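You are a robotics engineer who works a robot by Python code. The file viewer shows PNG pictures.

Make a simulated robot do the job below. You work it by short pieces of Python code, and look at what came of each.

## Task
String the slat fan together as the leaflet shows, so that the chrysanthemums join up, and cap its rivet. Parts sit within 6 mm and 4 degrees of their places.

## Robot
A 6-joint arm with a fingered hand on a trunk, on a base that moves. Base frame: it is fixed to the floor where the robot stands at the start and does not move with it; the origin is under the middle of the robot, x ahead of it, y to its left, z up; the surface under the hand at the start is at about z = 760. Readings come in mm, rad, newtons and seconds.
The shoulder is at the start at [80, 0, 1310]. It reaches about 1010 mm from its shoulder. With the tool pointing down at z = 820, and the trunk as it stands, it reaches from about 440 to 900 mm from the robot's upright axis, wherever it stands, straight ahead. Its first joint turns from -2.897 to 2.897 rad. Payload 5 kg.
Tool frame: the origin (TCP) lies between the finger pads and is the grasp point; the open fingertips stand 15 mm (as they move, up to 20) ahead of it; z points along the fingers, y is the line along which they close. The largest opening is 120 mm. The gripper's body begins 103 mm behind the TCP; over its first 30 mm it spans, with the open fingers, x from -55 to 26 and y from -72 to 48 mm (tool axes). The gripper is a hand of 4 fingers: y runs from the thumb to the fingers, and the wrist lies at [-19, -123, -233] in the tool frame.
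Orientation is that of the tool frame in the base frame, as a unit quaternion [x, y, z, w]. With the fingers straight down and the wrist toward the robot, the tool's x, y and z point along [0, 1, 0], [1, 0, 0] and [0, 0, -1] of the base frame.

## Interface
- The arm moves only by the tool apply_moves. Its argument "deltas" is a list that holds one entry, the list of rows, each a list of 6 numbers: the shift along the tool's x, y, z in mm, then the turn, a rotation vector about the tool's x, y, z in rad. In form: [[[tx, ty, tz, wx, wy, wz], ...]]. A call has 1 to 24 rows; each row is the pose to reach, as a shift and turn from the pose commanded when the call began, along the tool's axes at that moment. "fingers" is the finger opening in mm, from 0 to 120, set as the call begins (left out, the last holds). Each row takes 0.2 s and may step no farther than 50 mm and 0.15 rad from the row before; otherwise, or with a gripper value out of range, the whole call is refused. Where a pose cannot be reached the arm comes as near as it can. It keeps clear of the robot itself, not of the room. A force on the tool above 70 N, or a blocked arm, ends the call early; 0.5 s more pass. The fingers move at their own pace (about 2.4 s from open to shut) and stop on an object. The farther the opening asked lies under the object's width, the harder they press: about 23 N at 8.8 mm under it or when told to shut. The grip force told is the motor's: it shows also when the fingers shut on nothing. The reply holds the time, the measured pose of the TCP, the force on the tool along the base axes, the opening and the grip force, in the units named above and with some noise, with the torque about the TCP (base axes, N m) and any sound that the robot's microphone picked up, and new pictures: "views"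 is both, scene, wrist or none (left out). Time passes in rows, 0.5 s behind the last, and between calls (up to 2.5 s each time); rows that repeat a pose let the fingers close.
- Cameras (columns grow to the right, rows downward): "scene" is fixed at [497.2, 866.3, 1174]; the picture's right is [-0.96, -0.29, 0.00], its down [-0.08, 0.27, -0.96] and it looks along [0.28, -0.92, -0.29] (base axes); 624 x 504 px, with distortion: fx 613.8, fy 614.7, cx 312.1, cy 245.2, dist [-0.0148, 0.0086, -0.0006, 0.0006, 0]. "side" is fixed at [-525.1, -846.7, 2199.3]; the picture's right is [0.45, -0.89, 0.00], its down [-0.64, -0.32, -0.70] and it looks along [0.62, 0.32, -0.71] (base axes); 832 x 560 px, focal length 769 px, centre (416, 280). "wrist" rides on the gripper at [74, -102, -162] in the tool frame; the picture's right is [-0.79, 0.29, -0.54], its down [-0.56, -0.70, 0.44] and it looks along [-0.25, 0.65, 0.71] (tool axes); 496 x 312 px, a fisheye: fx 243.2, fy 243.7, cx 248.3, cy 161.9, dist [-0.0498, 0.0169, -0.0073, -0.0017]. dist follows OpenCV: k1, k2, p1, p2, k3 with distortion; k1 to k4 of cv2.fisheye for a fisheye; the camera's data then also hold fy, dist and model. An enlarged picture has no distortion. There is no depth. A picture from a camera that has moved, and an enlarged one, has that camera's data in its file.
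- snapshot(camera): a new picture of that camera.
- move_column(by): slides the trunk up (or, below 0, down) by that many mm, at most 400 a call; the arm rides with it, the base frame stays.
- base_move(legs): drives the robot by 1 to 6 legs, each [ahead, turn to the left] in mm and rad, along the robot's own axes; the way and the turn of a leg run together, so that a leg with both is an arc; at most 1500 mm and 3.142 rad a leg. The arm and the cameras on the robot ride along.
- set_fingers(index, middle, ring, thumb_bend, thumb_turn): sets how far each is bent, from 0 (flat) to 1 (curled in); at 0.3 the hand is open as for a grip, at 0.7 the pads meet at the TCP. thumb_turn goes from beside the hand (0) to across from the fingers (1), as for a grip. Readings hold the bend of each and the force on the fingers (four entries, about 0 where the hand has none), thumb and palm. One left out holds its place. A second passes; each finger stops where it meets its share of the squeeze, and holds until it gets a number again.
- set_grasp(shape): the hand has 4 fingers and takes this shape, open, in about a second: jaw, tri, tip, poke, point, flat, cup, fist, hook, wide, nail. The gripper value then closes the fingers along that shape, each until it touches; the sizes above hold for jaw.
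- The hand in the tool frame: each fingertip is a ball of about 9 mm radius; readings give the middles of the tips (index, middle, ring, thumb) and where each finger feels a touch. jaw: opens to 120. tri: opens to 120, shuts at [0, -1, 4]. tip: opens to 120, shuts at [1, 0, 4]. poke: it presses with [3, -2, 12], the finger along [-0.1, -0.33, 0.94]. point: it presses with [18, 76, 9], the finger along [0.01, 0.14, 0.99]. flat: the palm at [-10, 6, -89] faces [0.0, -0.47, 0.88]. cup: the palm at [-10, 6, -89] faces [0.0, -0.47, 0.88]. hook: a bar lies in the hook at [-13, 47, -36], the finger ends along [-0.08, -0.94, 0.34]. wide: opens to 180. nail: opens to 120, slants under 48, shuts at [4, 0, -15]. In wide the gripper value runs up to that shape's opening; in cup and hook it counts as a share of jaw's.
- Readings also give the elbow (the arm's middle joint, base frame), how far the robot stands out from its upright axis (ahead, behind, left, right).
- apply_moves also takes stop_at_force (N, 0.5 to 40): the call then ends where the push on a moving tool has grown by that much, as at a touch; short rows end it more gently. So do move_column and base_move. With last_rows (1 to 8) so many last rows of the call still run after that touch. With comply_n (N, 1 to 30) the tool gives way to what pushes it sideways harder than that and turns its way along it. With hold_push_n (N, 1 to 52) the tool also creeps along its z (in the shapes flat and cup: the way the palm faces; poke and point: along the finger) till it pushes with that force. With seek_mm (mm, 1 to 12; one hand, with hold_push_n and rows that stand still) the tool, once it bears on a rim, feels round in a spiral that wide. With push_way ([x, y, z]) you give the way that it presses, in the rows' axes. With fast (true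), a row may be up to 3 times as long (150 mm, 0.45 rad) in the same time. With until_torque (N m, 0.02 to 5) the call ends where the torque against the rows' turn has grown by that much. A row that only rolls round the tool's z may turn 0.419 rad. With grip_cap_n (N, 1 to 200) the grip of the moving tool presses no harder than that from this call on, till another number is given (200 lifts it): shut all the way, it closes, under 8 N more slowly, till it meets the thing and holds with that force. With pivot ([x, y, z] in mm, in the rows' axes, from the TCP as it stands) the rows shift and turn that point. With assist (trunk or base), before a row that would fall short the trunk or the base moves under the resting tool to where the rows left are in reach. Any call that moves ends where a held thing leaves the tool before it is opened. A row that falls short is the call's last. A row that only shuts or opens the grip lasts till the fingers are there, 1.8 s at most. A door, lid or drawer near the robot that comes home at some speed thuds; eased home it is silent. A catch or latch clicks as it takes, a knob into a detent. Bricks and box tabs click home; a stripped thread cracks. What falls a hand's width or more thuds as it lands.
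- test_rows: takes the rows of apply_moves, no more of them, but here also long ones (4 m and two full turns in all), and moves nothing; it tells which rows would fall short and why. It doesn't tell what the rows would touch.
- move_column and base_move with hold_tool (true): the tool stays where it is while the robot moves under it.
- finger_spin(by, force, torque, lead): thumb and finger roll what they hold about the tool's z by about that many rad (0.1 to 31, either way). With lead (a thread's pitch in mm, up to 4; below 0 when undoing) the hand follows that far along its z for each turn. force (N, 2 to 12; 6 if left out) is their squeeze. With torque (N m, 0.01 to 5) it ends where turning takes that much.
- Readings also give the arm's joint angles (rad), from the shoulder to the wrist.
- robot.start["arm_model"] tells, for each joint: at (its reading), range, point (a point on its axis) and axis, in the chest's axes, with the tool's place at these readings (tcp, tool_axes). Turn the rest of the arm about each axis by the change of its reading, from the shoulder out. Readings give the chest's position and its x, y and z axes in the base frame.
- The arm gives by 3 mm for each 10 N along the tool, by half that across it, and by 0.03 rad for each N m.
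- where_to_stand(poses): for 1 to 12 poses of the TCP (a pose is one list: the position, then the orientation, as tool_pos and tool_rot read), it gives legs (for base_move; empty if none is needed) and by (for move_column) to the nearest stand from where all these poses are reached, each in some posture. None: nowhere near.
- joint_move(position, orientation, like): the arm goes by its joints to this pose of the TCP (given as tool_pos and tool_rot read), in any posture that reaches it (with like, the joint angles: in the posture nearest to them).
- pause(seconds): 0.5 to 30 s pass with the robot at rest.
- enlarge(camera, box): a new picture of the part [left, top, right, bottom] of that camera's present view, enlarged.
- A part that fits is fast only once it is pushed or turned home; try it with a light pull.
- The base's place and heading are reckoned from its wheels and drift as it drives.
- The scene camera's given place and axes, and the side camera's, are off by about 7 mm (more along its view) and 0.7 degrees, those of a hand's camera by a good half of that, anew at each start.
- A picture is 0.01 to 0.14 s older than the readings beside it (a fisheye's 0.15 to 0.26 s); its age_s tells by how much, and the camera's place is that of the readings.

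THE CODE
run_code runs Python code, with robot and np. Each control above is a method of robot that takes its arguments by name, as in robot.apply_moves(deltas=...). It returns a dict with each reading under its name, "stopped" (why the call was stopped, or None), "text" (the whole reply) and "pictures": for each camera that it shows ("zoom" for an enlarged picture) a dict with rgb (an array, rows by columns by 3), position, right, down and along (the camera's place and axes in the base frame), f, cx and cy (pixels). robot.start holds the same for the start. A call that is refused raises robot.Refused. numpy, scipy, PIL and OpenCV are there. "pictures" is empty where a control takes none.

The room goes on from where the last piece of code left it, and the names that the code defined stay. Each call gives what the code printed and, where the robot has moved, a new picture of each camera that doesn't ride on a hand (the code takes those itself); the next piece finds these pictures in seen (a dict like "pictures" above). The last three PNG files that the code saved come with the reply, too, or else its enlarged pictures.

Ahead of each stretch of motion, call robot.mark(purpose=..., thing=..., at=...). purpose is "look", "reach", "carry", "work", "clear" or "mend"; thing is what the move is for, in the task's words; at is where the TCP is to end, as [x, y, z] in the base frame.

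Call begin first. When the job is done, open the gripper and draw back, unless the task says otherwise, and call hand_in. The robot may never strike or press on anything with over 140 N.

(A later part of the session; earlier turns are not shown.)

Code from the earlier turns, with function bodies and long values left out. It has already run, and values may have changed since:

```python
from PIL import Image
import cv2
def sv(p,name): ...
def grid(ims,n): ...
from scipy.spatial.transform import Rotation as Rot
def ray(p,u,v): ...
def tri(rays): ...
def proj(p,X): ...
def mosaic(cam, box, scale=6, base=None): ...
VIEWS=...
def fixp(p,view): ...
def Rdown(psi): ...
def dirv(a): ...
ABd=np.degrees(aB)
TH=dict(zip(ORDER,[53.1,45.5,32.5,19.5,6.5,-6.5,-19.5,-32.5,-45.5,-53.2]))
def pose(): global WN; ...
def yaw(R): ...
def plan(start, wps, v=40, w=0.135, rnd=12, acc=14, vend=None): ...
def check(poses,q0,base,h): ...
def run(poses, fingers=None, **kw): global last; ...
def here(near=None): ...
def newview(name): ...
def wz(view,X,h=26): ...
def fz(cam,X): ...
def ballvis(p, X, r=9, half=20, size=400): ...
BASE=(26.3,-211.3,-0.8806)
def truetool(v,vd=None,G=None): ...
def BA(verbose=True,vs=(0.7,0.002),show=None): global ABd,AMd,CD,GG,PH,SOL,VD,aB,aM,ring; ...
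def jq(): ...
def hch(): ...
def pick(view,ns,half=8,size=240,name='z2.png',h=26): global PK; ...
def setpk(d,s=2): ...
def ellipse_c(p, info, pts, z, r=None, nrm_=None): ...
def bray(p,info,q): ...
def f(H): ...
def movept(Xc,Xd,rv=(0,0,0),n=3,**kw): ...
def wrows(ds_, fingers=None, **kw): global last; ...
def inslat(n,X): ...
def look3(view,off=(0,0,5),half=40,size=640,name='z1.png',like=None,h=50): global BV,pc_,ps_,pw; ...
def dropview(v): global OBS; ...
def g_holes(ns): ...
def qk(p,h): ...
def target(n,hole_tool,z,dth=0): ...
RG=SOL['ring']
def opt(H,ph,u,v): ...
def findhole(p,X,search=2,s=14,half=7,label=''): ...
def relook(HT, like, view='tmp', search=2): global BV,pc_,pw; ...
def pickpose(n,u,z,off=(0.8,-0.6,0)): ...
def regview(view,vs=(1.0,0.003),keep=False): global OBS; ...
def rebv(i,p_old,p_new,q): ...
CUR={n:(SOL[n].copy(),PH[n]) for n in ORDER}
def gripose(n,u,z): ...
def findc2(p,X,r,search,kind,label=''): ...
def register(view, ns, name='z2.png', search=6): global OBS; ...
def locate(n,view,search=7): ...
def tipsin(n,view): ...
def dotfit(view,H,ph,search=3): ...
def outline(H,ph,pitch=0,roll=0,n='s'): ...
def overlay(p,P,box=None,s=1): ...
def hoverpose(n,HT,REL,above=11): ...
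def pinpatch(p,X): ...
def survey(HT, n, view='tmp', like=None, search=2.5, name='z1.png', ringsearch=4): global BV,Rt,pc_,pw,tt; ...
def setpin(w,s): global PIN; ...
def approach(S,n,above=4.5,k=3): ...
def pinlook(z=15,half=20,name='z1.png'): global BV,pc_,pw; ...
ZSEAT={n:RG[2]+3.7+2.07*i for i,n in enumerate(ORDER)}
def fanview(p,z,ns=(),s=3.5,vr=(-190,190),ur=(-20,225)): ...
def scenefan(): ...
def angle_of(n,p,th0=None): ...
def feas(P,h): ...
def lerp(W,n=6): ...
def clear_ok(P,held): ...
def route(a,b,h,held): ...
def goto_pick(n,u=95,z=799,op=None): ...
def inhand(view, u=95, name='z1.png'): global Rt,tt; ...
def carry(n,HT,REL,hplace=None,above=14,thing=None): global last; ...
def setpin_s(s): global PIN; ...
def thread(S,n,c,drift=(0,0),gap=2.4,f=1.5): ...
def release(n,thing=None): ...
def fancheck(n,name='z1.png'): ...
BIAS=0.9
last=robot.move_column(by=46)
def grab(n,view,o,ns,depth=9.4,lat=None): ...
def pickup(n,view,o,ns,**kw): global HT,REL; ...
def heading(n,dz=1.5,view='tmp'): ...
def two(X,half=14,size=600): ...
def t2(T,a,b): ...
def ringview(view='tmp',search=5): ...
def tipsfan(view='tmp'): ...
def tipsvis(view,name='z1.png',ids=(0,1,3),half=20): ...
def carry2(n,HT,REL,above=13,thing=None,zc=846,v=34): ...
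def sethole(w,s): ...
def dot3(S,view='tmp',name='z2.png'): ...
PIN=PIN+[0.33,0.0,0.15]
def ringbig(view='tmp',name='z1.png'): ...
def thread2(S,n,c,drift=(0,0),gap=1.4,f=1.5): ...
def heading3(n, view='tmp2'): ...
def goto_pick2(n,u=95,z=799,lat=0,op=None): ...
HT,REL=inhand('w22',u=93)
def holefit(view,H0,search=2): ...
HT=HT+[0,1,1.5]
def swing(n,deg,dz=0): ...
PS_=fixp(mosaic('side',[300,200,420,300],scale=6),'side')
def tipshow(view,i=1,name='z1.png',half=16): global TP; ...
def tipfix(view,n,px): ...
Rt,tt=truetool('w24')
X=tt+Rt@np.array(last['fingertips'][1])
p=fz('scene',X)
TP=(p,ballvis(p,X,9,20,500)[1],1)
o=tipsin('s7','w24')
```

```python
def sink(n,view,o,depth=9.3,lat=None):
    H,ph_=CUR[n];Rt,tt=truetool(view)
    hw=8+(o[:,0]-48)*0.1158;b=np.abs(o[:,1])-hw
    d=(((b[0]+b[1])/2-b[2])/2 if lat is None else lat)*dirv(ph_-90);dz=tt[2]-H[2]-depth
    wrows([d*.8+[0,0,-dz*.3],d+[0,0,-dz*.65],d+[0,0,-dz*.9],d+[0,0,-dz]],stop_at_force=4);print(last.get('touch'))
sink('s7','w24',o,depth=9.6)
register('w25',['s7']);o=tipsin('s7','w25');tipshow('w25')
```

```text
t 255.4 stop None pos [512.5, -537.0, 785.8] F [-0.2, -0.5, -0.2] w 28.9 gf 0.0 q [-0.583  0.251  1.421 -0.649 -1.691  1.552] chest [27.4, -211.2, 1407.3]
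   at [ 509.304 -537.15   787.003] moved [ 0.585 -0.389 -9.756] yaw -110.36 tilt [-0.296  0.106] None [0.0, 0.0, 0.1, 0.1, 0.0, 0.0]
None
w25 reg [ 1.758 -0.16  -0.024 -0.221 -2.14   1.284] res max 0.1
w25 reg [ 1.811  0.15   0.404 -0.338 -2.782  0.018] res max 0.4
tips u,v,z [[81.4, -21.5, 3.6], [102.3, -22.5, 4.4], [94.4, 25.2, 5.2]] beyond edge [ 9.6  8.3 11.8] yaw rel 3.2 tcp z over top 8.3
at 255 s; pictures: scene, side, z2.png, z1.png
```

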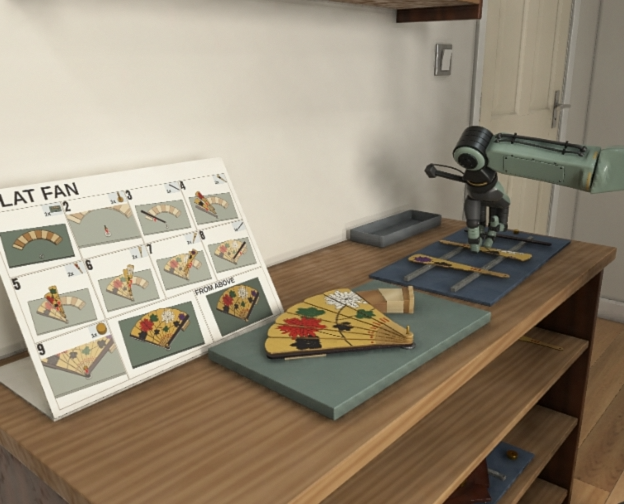

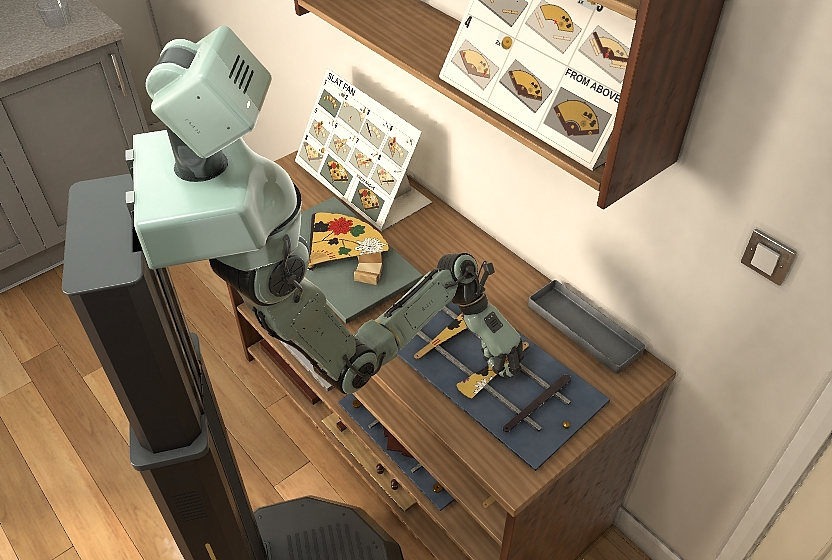

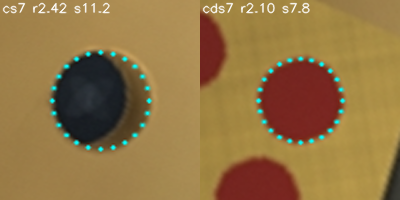

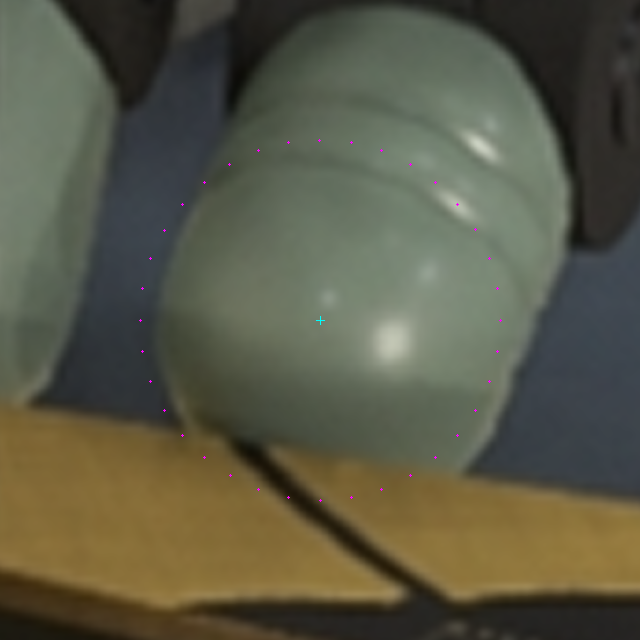

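```python
tipfix('w25','s7',(339,337));o=tipsin('s7','w25')
H7,ph7=CUR['s7'];d=-dirv(ph7-90)*0.5+[0,0,1.0]
wrows([d]*5,fingers=0,grip_cap_n=9);print(last['fingertips'],last.get('touch'))
T=last.get('touch');ok=T is not None and all(T[i] is not None and 9<T[i][2]<15.5 for i in(0,1,3));print(ok)
def liftit(n,view,u,thing=None):
    global HT,REL
    b=hoverpose(n,[94,3,12],3,14)
    robot.mark(purpose='carry',thing=thing or 'slat '+n[1],at=[float(b[0]),float(b[1]),float(ZSEAT[n]+14)])
    wrows([(0,0,1.5),(0,0,4),(0,0,9),(0,0,16),(0,0,22),(0,0,24)]);print(last.get('touch'),last['fingertips'])
    HT,REL=inhand(view,u=u);R,t=pose();sv(fz('scene',t+[0,0,-10]),'z3.png')
if ok: liftit('s7','w25',95)
```

```text
slid 1.1327771185831552 reg [ 1.559 -0.402 -0.553] side miss -0.7779790464517944
tips u,v,z [[81.4, -22.1, 2.7], [102.4, -23.2, 3.4], [94.4, 24.6, 4.2]] beyond edge [10.2  8.9 11.2] yaw rel 3.2 tcp z over top 7.3
t 256.8 stop None pos [511.7, -537.0, 788.4] F [0.3, 0.4, 2.4] w 20.2 gf 4.8 q [-0.581  0.251  1.428 -0.649 -1.693  1.545] chest [27.3, -211.0, 1407.4]
   at [ 510.052 -538.171  788.108] moved [ 0.748 -1.021  1.105] yaw -110.46 tilt [-0.233  0.171] [-0.15, 0.06, 1.63] [0.5, 1.2, 0.0, 0.1, 2.4, 0.0]
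[[10.6, 15.8, 4.3], [-11.1, 18.6, 4.3], [-33.1, -8.3, -71.1], [0.3, -16.3, 1.6]] [[9.1, 11.6, 11.3], [-11.5, 12.5, 10.4], None, [-0.2, -14.4, 11.6]]
True
t 258.3 stop None pos [512.2, -536.3, 810.2] F [0.5, -0.7, -0.8] w 17.4 gf 8.9 q [-0.583  0.253  1.494 -0.656 -1.749  1.506] chest [27.5, -211.2, 1407.3]
   at [ 510.891 -536.921  811.446] moved [ 0.839  1.25  23.338] yaw -110.36 tilt [-0.191  0.076] None [0.5, 3.0, 0.1, 0.0, 3.5, 0.1]
[[15.4, 11.9, 13.2], [-9.5, 12.9, 13.7], None, [-6.7, -13.9, 12.0]] [[11.2, 13.5, 2.8], [-11.4, 17.5, 3.9], [-32.2, -5.0, -77.5], [1.6, -12.9, 2.0]]
in hand [92.304  6.555 11.598] rel 4.11 dist 53.94 9.9 7.5
at 258 s; pictures: scene, side, z1.png, z3.png
```

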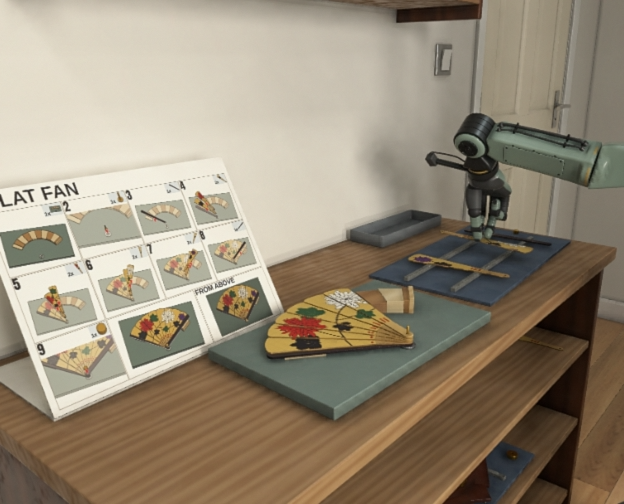

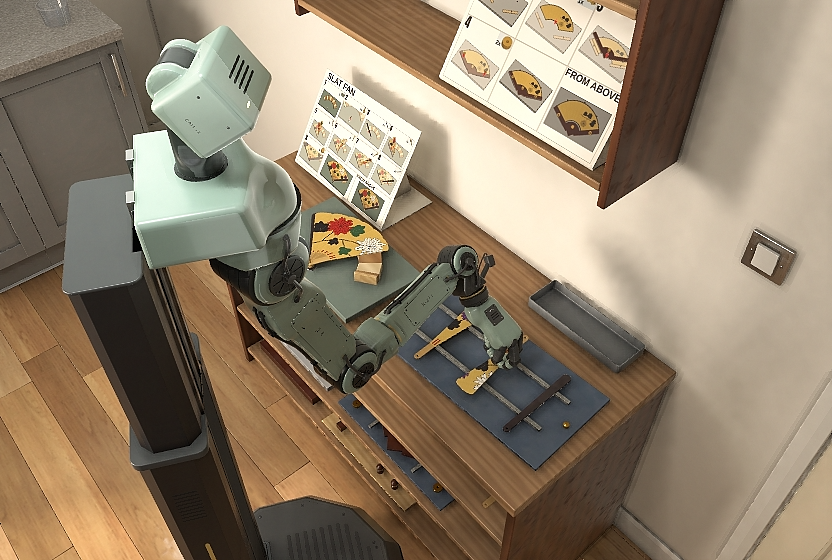

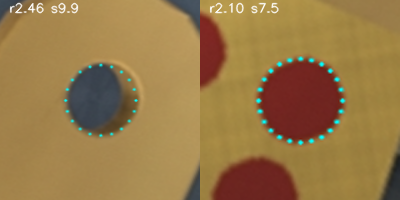

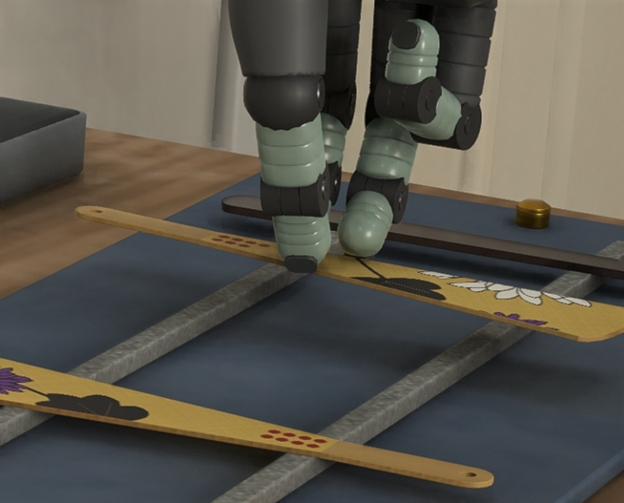

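```python
dropview('tmp');newview('tmp');VD['tmp']=VD['w25'].copy();Rt,tt=truetool('tmp')
Hh,e_,vs=holefit('tmp',tt+Rt@(HT+[0,-1,-2]),3.5);print(Rt.T@(Hh-tt),e_)
Image.fromarray(grid(vs,3)).save('z1.png')
S0=dict(H=Hh,HT=Rt.T@(Hh-tt));dot3(S0);print(S0, yaw(Rt))
```

```text
[90.962  4.61   7.639] 0.9007742050332778
dot3: theta -175.78 pitch -2.47 dist 53.04 miss 0.79 7.6 2.8
{'H': array([ 596.57 , -573.346,  802.902]), 'HT': array([90.962,  4.61 ,  7.639]), 'th': np.float64(-175.78262288398804), 'pitch': np.float64(-2.4705537938646462)} -110.3634019006019
at 258 s; pictures: z1.png, z2.png
```

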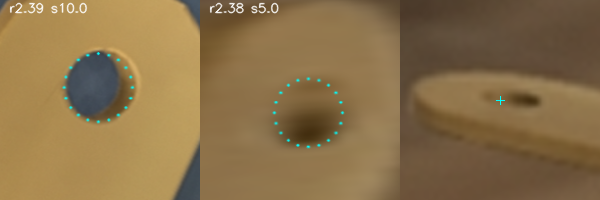

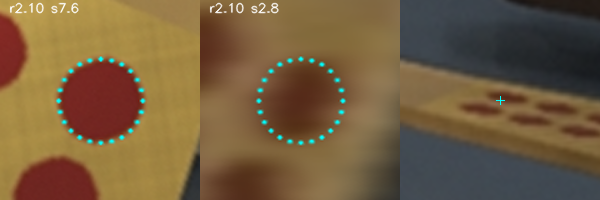

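```python
def carry3(n,HT,REL,pitch=0,above=12,thing=None,zc=846,v=34,bias=None):
    th=ABd+TH[n]+(BIAS if bias is None else bias);psi=th+90+REL
    ln=np.radians(pitch)*dirv(th-90);Rl=Rot.from_rotvec(ln).as_matrix()@Rdown(psi)
    g=np.r_[PIN+[0,0,above]-Rl@np.array(HT),psi];h0=here()
    a=np.r_[h0[:2]+(g[:2]-h0[:2])*0.06,max(zc-6,h0[2]),h0[3]];b=g+[0,0,10,0]
    via=route(a,b,hch(),True);print('hover',g,'via',via)
    ps=plan(h0,[a]+via+[b,g],rnd=14,v=v,w=0.12,acc=9);c=check(ps,jq(),BASE,hch());print(len(ps),c)
    assert c['margin']>0 and c['err']<1e-3 and clear_ok(ps[2:-2],True)
    k=len(ps);wl=np.clip(np.arange(1,k+1)/(k-3),0,1)
    PS=[np.r_[p,np.radians(pitch)*w_*dirv(p[3]-180-REL)] for p,w_ in zip(ps,wl)]
    robot.mark(purpose='carry',thing=thing or 'slat '+n[1],at=[float(g[0]),float(g[1]),float(ZSEAT[n]+14)])
    run(PS);print(last.get('touch'),last['finger forces'])
HT=S0['HT'];REL=2.6
carry3('s7',HT,REL,pitch=3.0,above=12)
S=survey(HT,'s7',search=3.5,ringsearch=5);dot3(S)
```

```text
hover [656.065 -56.864 838.434  33.894] via []
26 {'margin': np.float64(0.17), 'elbow': np.float64(1.48), 'err': np.float64(0.0), 'q': array([-1.144,  0.321,  0.   ,  1.476,  0.211, -1.185, -0.346])}
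t 264.6 stop None pos [655.4, -56.1, 837.2] F [0.1, 0.4, -0.3] w 17.4 gf 8.7 q [-1.168  0.311  1.489  0.161 -1.173 -0.335] chest [27.5, -211.0, 1407.3]
   at [655.041 -55.386 838.222] yaw 33.88 tilt [ 1.539 -2.15 ]
[[16.5, 11.9, 12.6], [-9.8, 13.1, 13.9], None, [-7.3, -14.1, 13.0]] [0.4, 2.9, 0.0, 0.1, 3.3, 0.0]
ring shift [ 1.182 -0.835] 6.6 | hole-pin [-1.969  1.131 12.366] miss 0.58 | in tool [92.477  3.048  7.564] | theta -30.64 dist 53.90
dot3: theta -28.29 pitch -3.50 dist 55.11 miss 0.29 7.4 1.5
at 265 s; pictures: scene, side, z1.png, z2.png
```

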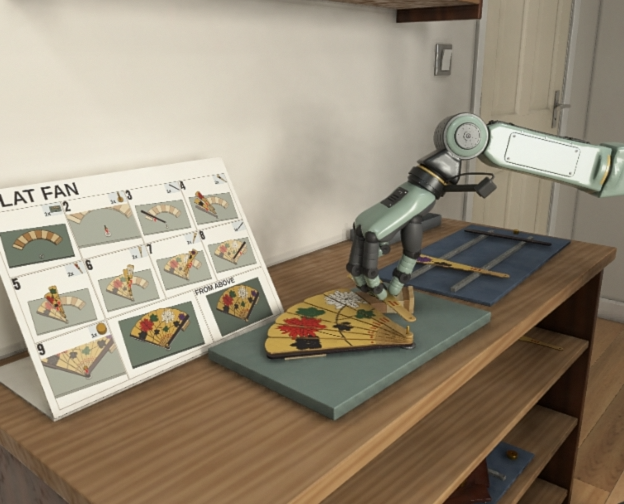

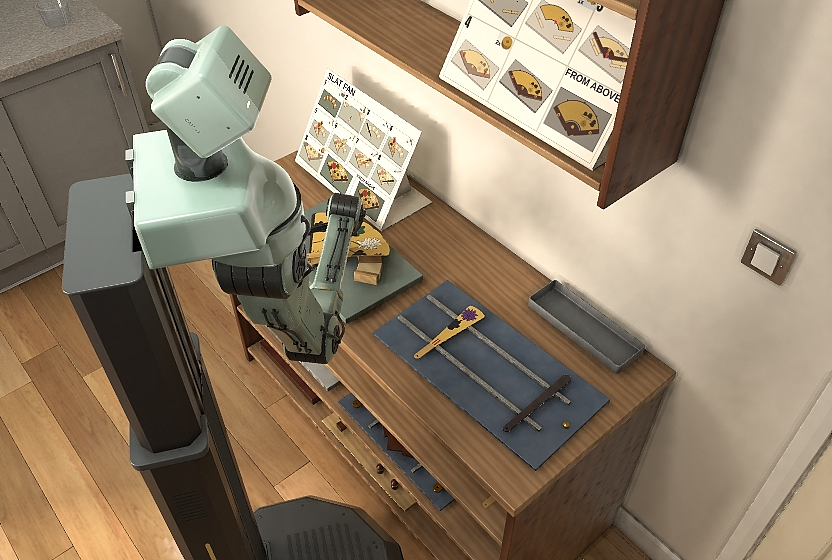

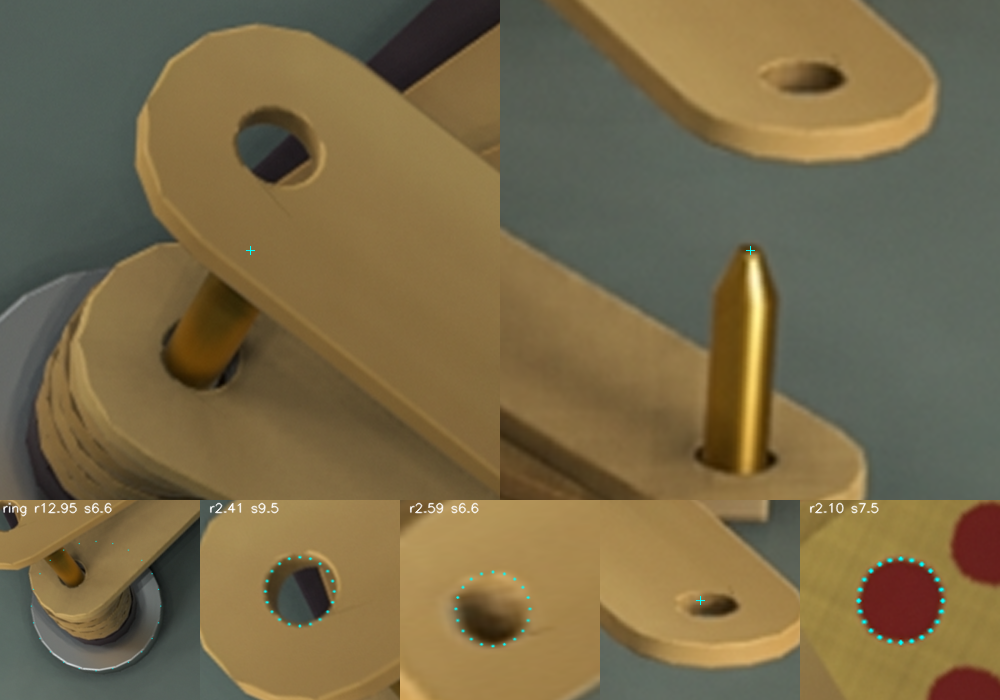

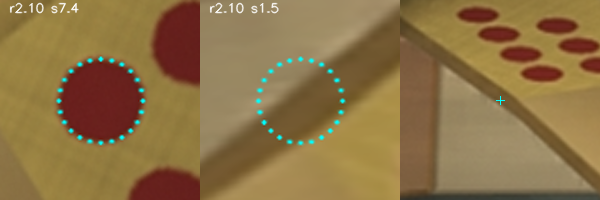

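```python
def dot3(S,view='tmp',name='z2.png'):
    H=S['H'];Rt,tt=truetool(view);ph=yaw(Rt)-90-REL
    Tz=np.mean([x[2] for x in last['touch'] if x is not None])-0.8
    G=tt+Rt@[0,0,Tz]
    D=opt(H,ph,52.9,-3.17)+[0,0,(G[2]-H[2])*0.55]
    pw_=wz(view,D,26);ps_=fz('scene',D)
    for it in range(3):
        Y1,v1,s1=findc2(pw_,D,2.1,(2.5,.6,.5)[it],'dot');Y2,v2,s2=findc2(ps_,Y1 if it==0 else D,2.1,(2.8,.8,.5)[it],'dot')
        D,e=tri([ray(pw_,*proj(pw_,Y1)[0]),ray(ps_,*proj(ps_,Y2)[0])])
    d=D-H;th=((np.degrees(np.arctan2(d[1],d[0]))-3.43-ABd+180)%360)-180
    pit=np.degrees(np.arcsin(d[2]/np.linalg.norm(d)))
    print('dot3: theta %.2f pitch %.2f dist %.2f miss %.2f'%(th,pit,np.linalg.norm(d),e[0]),round(s1,1),round(s2,1))
    Image.fromarray(grid([v1,v2,ballvis(ps_,D,0,10,200)[0]],3)).save(name)
    if abs(np.linalg.norm(d)-53.2)<0.7: S['th']=th;S['pitch']=pit
    return th
dot3(S)
def ringbig(n,view='tmp',name='z1.png'):
    p=wz(view,RG+[0,0,10],34);im,info=ballvis(p,RG+[0,0,12],0,25,1000)
    X,e1,e2,k,size=info;o=np.array(p['position']);d=np.cross(e1,e2)
    def px(Q):
        Qp=o+(Q-o)*((X-o)@d)/((Q-o)@d);return (size/2+k*(Qp-X)@e1,size/2+k*(Qp-X)@e2)
    for a in np.linspace(0,360,72,endpoint=False):
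        u,v=px(RG+12.95*dirv(a));cv2.circle(im,(int(u),int(v)),1,(0,255,255),-1)
    for z in (ZSEAT[n],806,811):
        for a in np.linspace(0,360,24,endpoint=False):
            c=np.r_[(RG+(PIN-RG)*(z-RG[2])/30)[:2],z];u,v=px(c+2*dirv(a));cv2.circle(im,(int(u),int(v)),1,(255,0,255),-1)
    Image.fromarray(im).save(name)
ringbig('s6')
```

```text
dot3: theta -31.46 pitch 0.15 dist 53.36 miss 0.72 7.7 6.0
at 265 s; pictures: z2.png, z1.png
```

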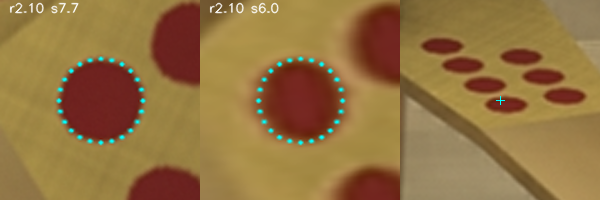

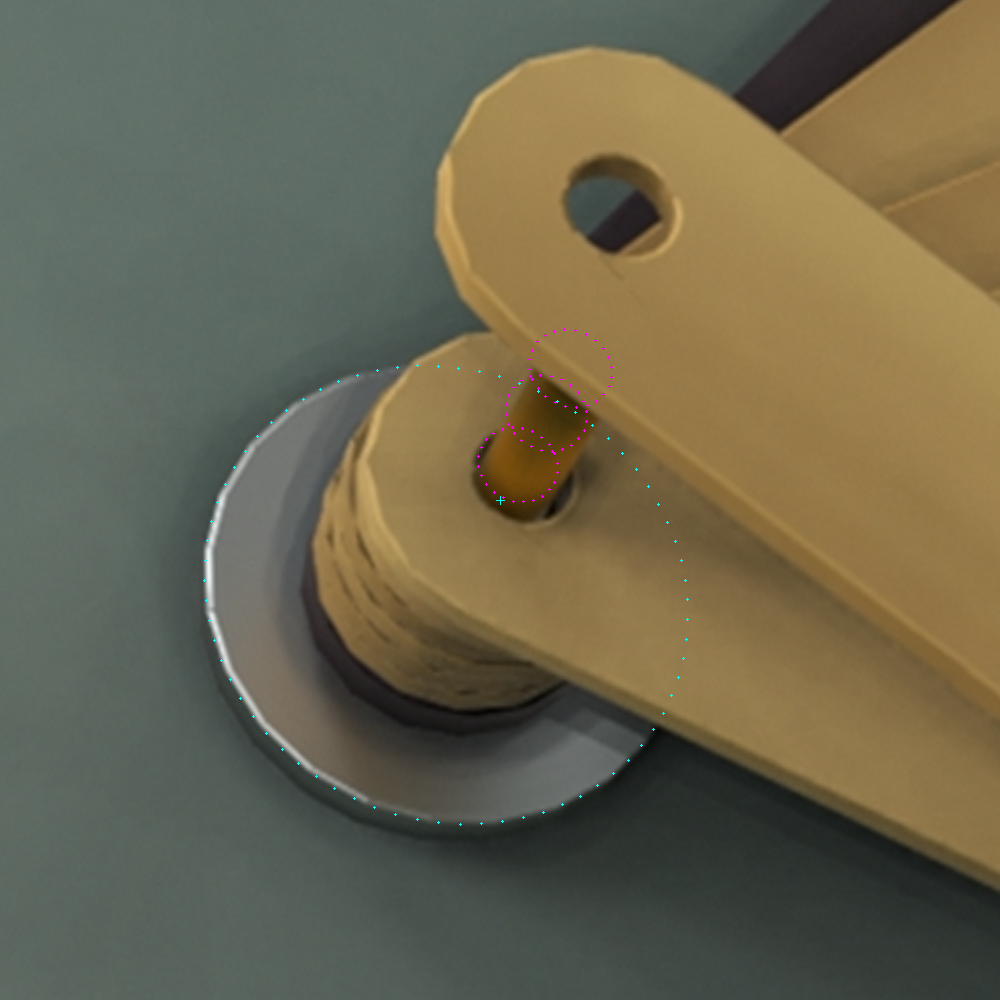

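```python
c=np.array([2.0,-0.5,0]);dz=S['H'][2]-PIN[2]-4.3
wrows([c*.5+[0,0,-dz*.25],c*.9+[0,0,-dz*.7],c+[0,0,-dz]],stop_at_force=1.5)
S=survey(S['HT'],'s7',search=2.5);dot3(S)
```

```text
t 265.5 stop None pos [658.0, -55.9, 830.8] F [-0.5, 0.4, 0.9] w 17.4 gf 8.8 q [-1.164  0.316  1.463  0.164 -1.152 -0.34 ] chest [27.6, -211.0, 1407.3]
   at [657.706 -55.538 831.249] moved [ 2.666 -0.152 -6.973] yaw 33.78 tilt [ 1.421 -2.096] None [0.3, 3.0, 0.0, 0.0, 3.3, 0.0]
ring shift [ 0.848 -0.649] 6.6 | hole-pin [0.7   0.877 6.637] miss 0.08 | in tool [91.986  3.036  6.516] | theta -31.45 dist 53.16
dot3: theta -31.40 pitch -0.24 dist 53.16 miss 0.08 7.7 5.8
at 266 s; pictures: scene, side, z1.png, z2.png
```

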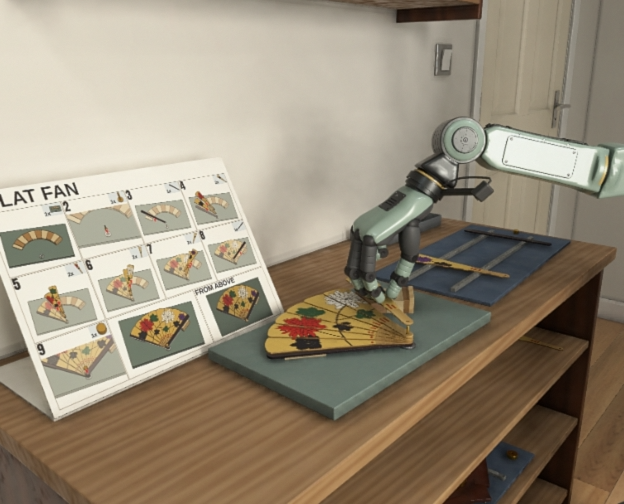

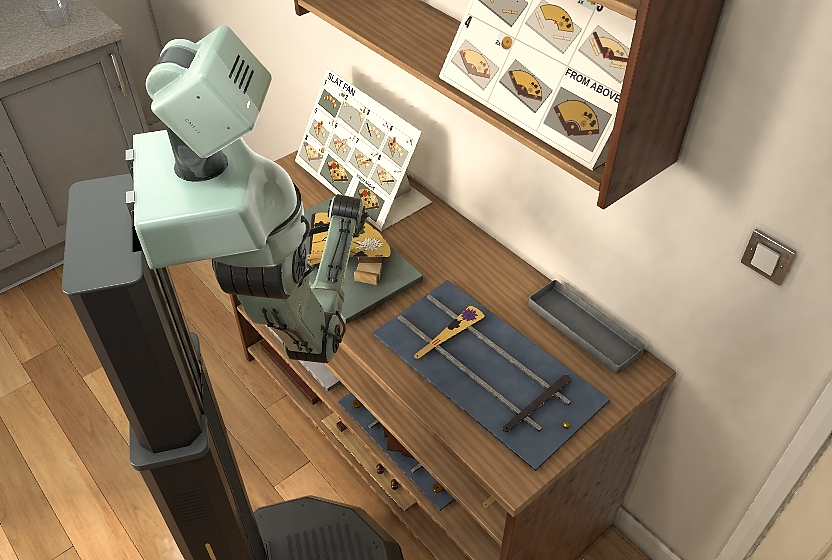

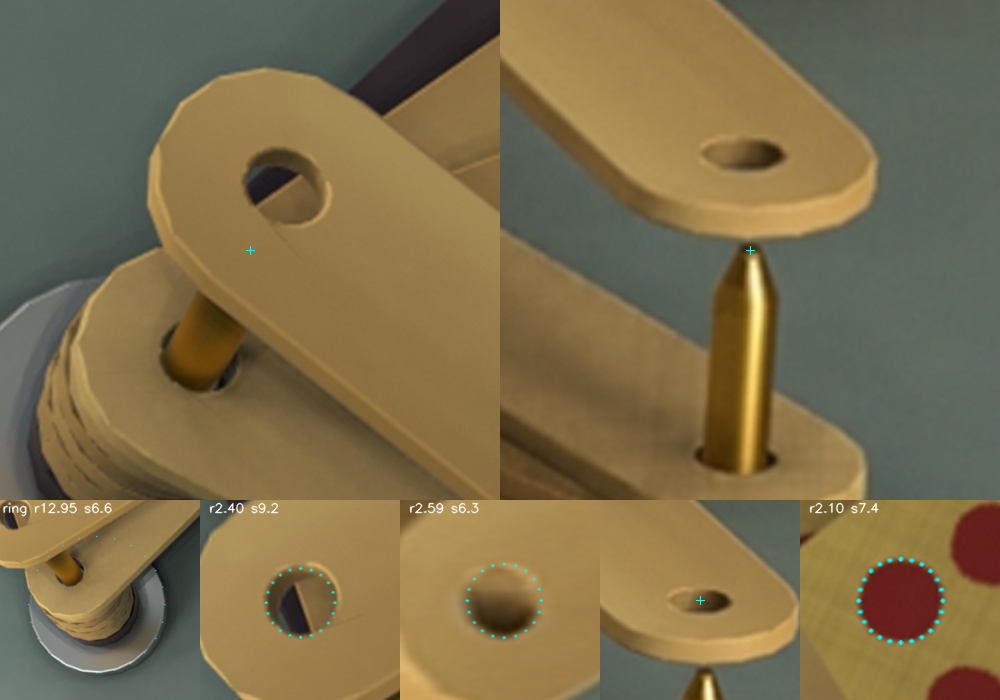

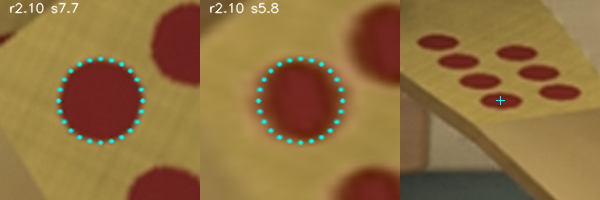

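```python
c=np.array([-0.4,-0.5,0])
wrows([c*.7+[0,0,-1.8],c+[0,0,-3.3]],stop_at_force=1.5)
S=survey(S['HT'],'s7',search=2);dot3(S)
```

```text
t 266.4 stop None pos [657.9, -56.9, 827.2] F [1.2, 0.3, 0.3] w 17.4 gf 8.9 q [-1.164  0.312  1.456  0.166 -1.143 -0.344] chest [27.6, -211.0, 1407.3]
   at [658.608 -56.667 827.959] moved [ 0.902 -1.129 -3.29 ] yaw 33.80 tilt [ 1.421 -2.155] None [0.3, 3.0, 0.0, 0.1, 3.3, 0.1]
ring shift [-0.827  0.086] 6.8 | hole-pin [0.228 0.594 2.873] miss 0.18 | in tool [91.935  3.378  6.912] | theta -31.52 dist 53.20
dot3: theta -31.37 pitch -0.27 dist 53.25 miss 0.01 7.4 5.9
at 266 s; pictures: scene, side, z1.png, z2.png
```

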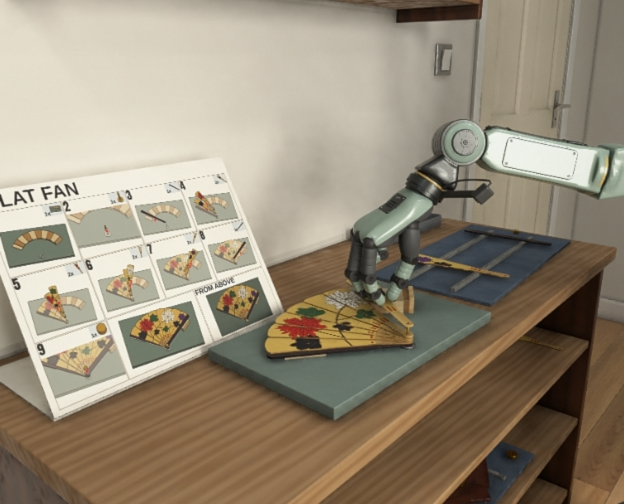

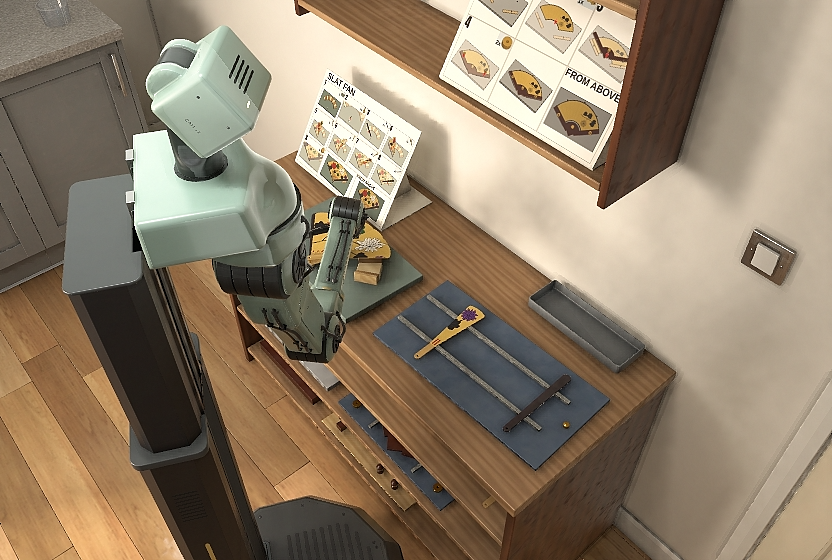

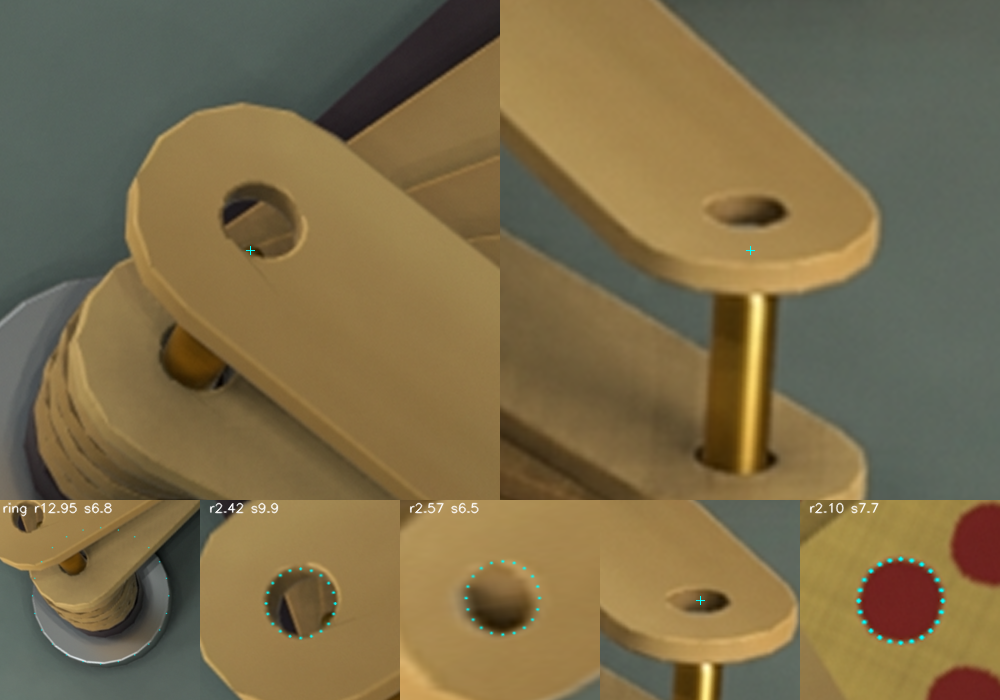

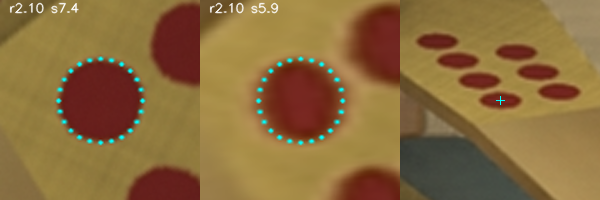

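```python
thread2(S,'s7',(-0.1,-0.6),(0,0),gap=2.7)
heading3('s7')
```

```text
t 267.8 stop None pos [656.9, -57.5, 814.9] F [-0.4, -0.2, -0.3] w 17.4 gf 9.2 q [-1.162  0.311  1.421  0.169 -1.107 -0.351] chest [27.6, -211.1, 1407.3]
   at [657.356 -57.43  814.329] moved [ -1.252  -0.763 -13.63 ] yaw 33.76 tilt [ 1.331 -2.001] None [0.4, 3.0, 0.0, 0.0, 3.3, 0.1]
[[16.2, 11.9, 13.2], [-9.4, 13.6, 14.5], None, [-6.9, -13.9, 12.4]]
expected hole-pin [ -0.048  -0.294 -10.471] ring score 6.4
heading -31.68 (want -31.6) dot over seat 1.42 dist 53.34 miss 0.00 7.7 6.0
at 268 s; pictures: scene, side, z1.png, z2.png
```

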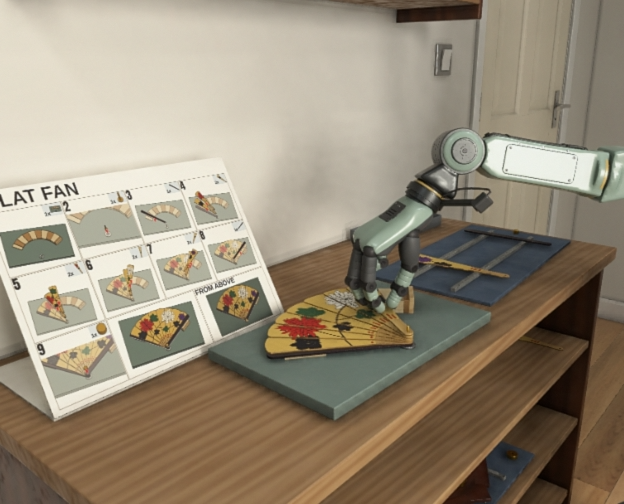

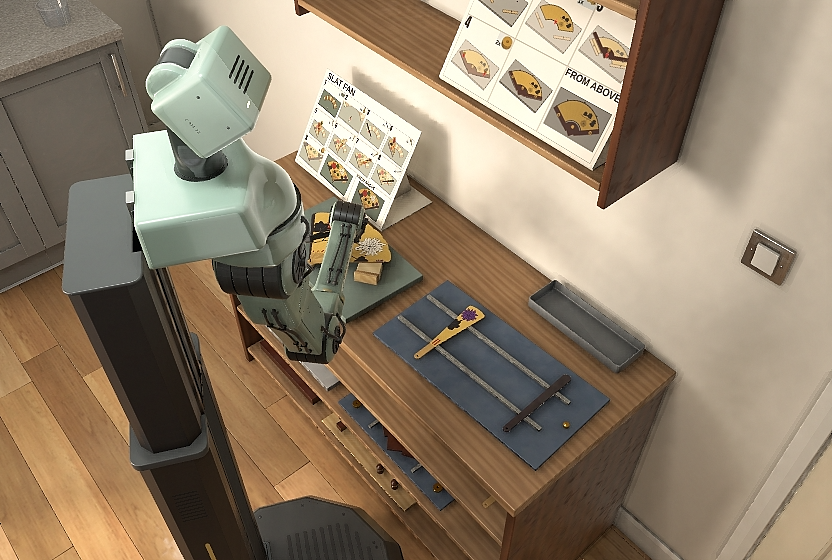

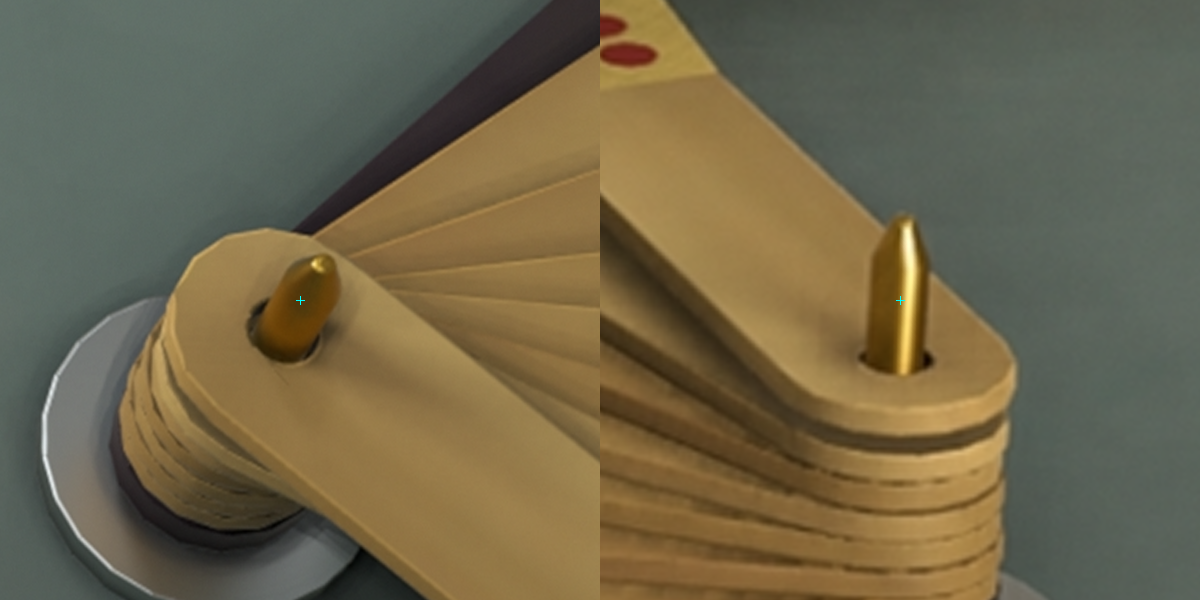

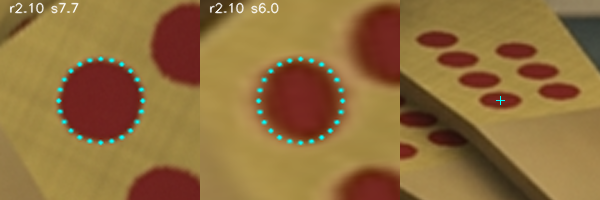

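```python
def release2(n,thing=None,up=2.5,op=28):
    R,t=pose();robot.mark(purpose='clear',thing=thing or 'slat '+n[1],at=[float(t[0]),float(t[1]),float(t[2]+35)])
    wrows([(0,0,up*k) for k in(0.1,0.4,0.75,1)],fingers=op);print(last['fingertips'],last.get('touch'))
def bothfan(n,name='z1.png',ns=None):
    PS_=fixp(mosaic('side',[300,200,420,300],scale=6),'side')
    Image.fromarray(np.vstack([fanview(scenefan(),ZSEAT[n],ns or [n],3.0),fanview(PS_,ZSEAT[n],ns or [n],3.0)])).save(name)
release2('s7')
pinlook(z=ZSEAT['s7']-RG[2]+6,name='z3.png');heading3('s7');bothfan('s7')
```

```text
t 269.5 stop None pos [658.3, -56.3, 817.3] F [-0.2, -0.7, -0.2] w 26.6 gf 0.1 q [-1.162  0.312  1.428  0.169 -1.114 -0.351] chest [27.6, -211.1, 1407.3]
   at [659.457 -57.23  817.436] moved [2.101 0.2   3.107] yaw 33.87 tilt [ 1.509 -2.05 ] None [0.0, 0.0, 0.0, 0.1, 0.1, 0.0]
[[12.3, 23.4, 5.8], [-10.8, 22.5, 5.9], [-32.5, -9.1, -65.1], [0.5, -23.9, 4.2]] None
expected hole-pin [ 0.636 -1.46  -7.582] ring score 6.4
heading -30.93 (want -31.6) dot over seat 1.28 dist 54.86 miss 1.31 7.4 6.0
at 270 s; pictures: scene, side, z3.png, z2.png, z1.png
```

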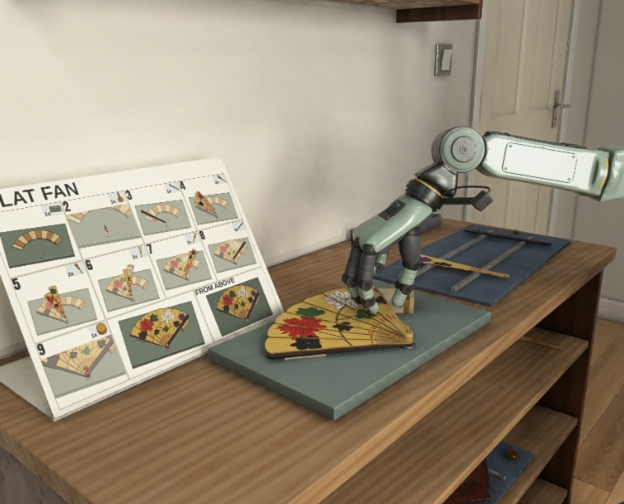

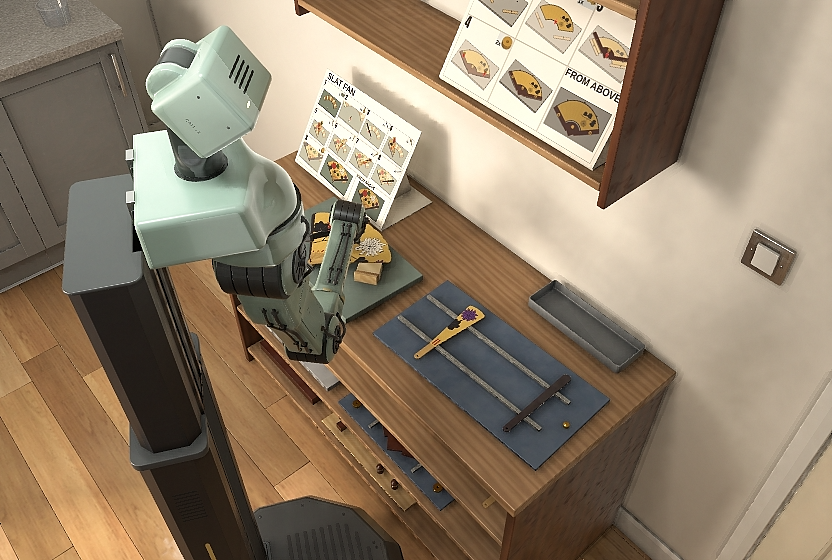

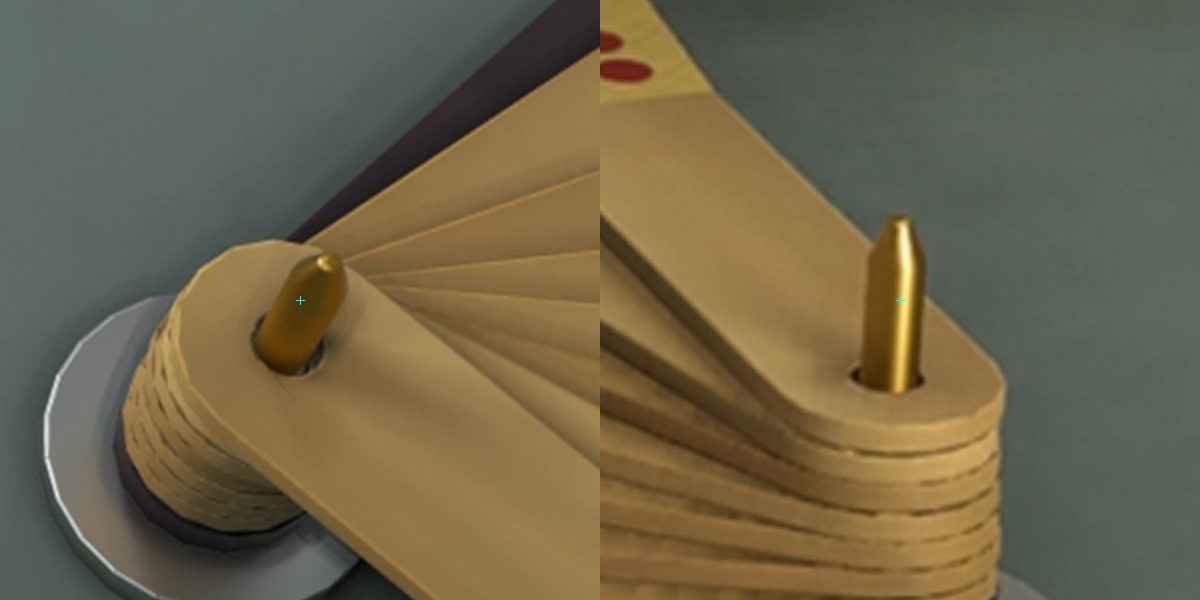

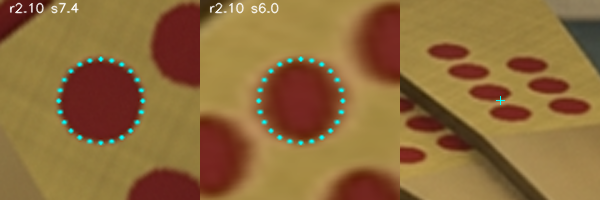

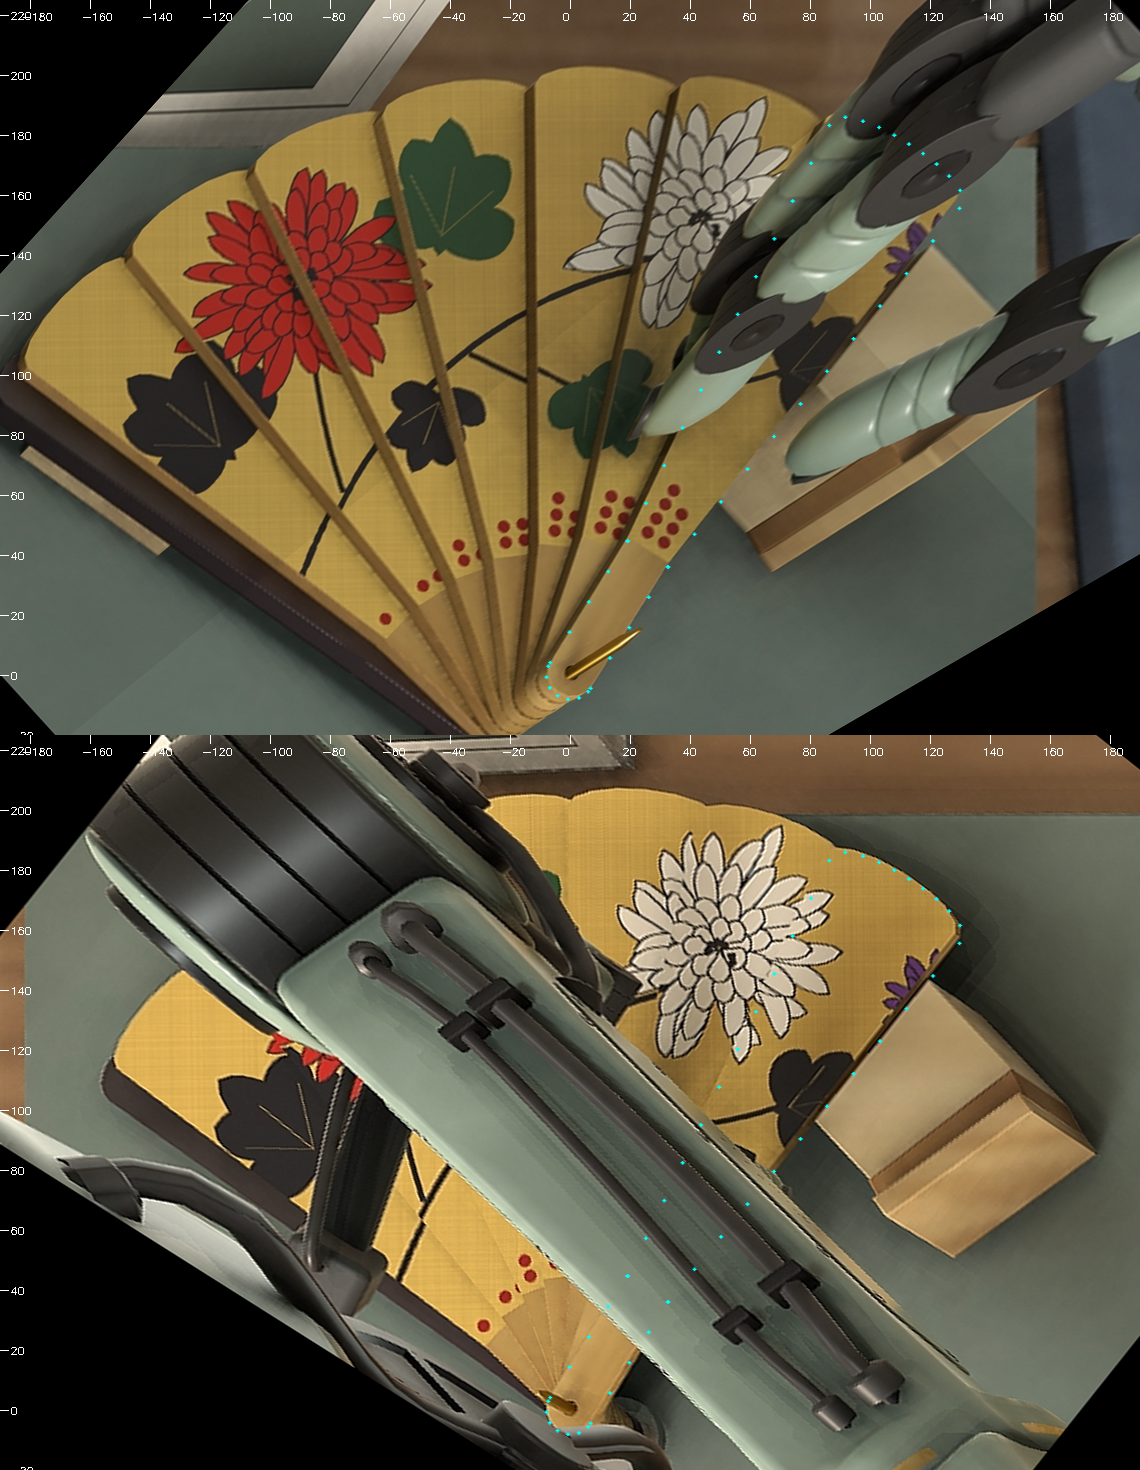

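```python
vs=locate('s8','side',4)
goto_pick2('s8',u=94,z=798,op=28.5)
fancheck('s7','z3.png')
register('w26',['s8']);o=tipsin('s8','w26');tipshow('w26',0)
```

```text
s8 moved [-0.001  0.     0.   ] turn 0.00 dist 53.14 12.9 9.8 ok
via []
13 {'margin': np.float64(0.23), 'elbow': np.float64(1.35), 'err': np.float64(0.0), 'q': array([-0.389,  0.323,  0.   ,  1.354,  0.649, -1.753, -1.636])}
t 272.5 stop None pos [545.1, -390.0, 802.7] F [0.2, -0.2, 0.2] w 26.6 gf 0.0 q [-0.389  0.312  1.379  0.646 -1.765 -1.63 ] chest [27.5, -210.9, 1407.3]
   at [ 543.447 -390.41   803.283] yaw 71.12 tilt [ 0.045 -0.226]
w26 reg [-0.78   0.334  0.124  0.671  1.226  0.722] res max 0.1
w26 reg [-0.695  0.742 -0.695  0.862  2.213 -0.457] res max 0.5
tips u,v,z [[76.7, -22.0, 17.7], [99.8, -22.3, 17.6], [91.0, 24.6, 19.4]] beyond edge [10.7  8.3 11.6] yaw rel 3.0 tcp z over top 23.5
at 273 s; pictures: scene, side, z3.png, z2.png, z1.png
```

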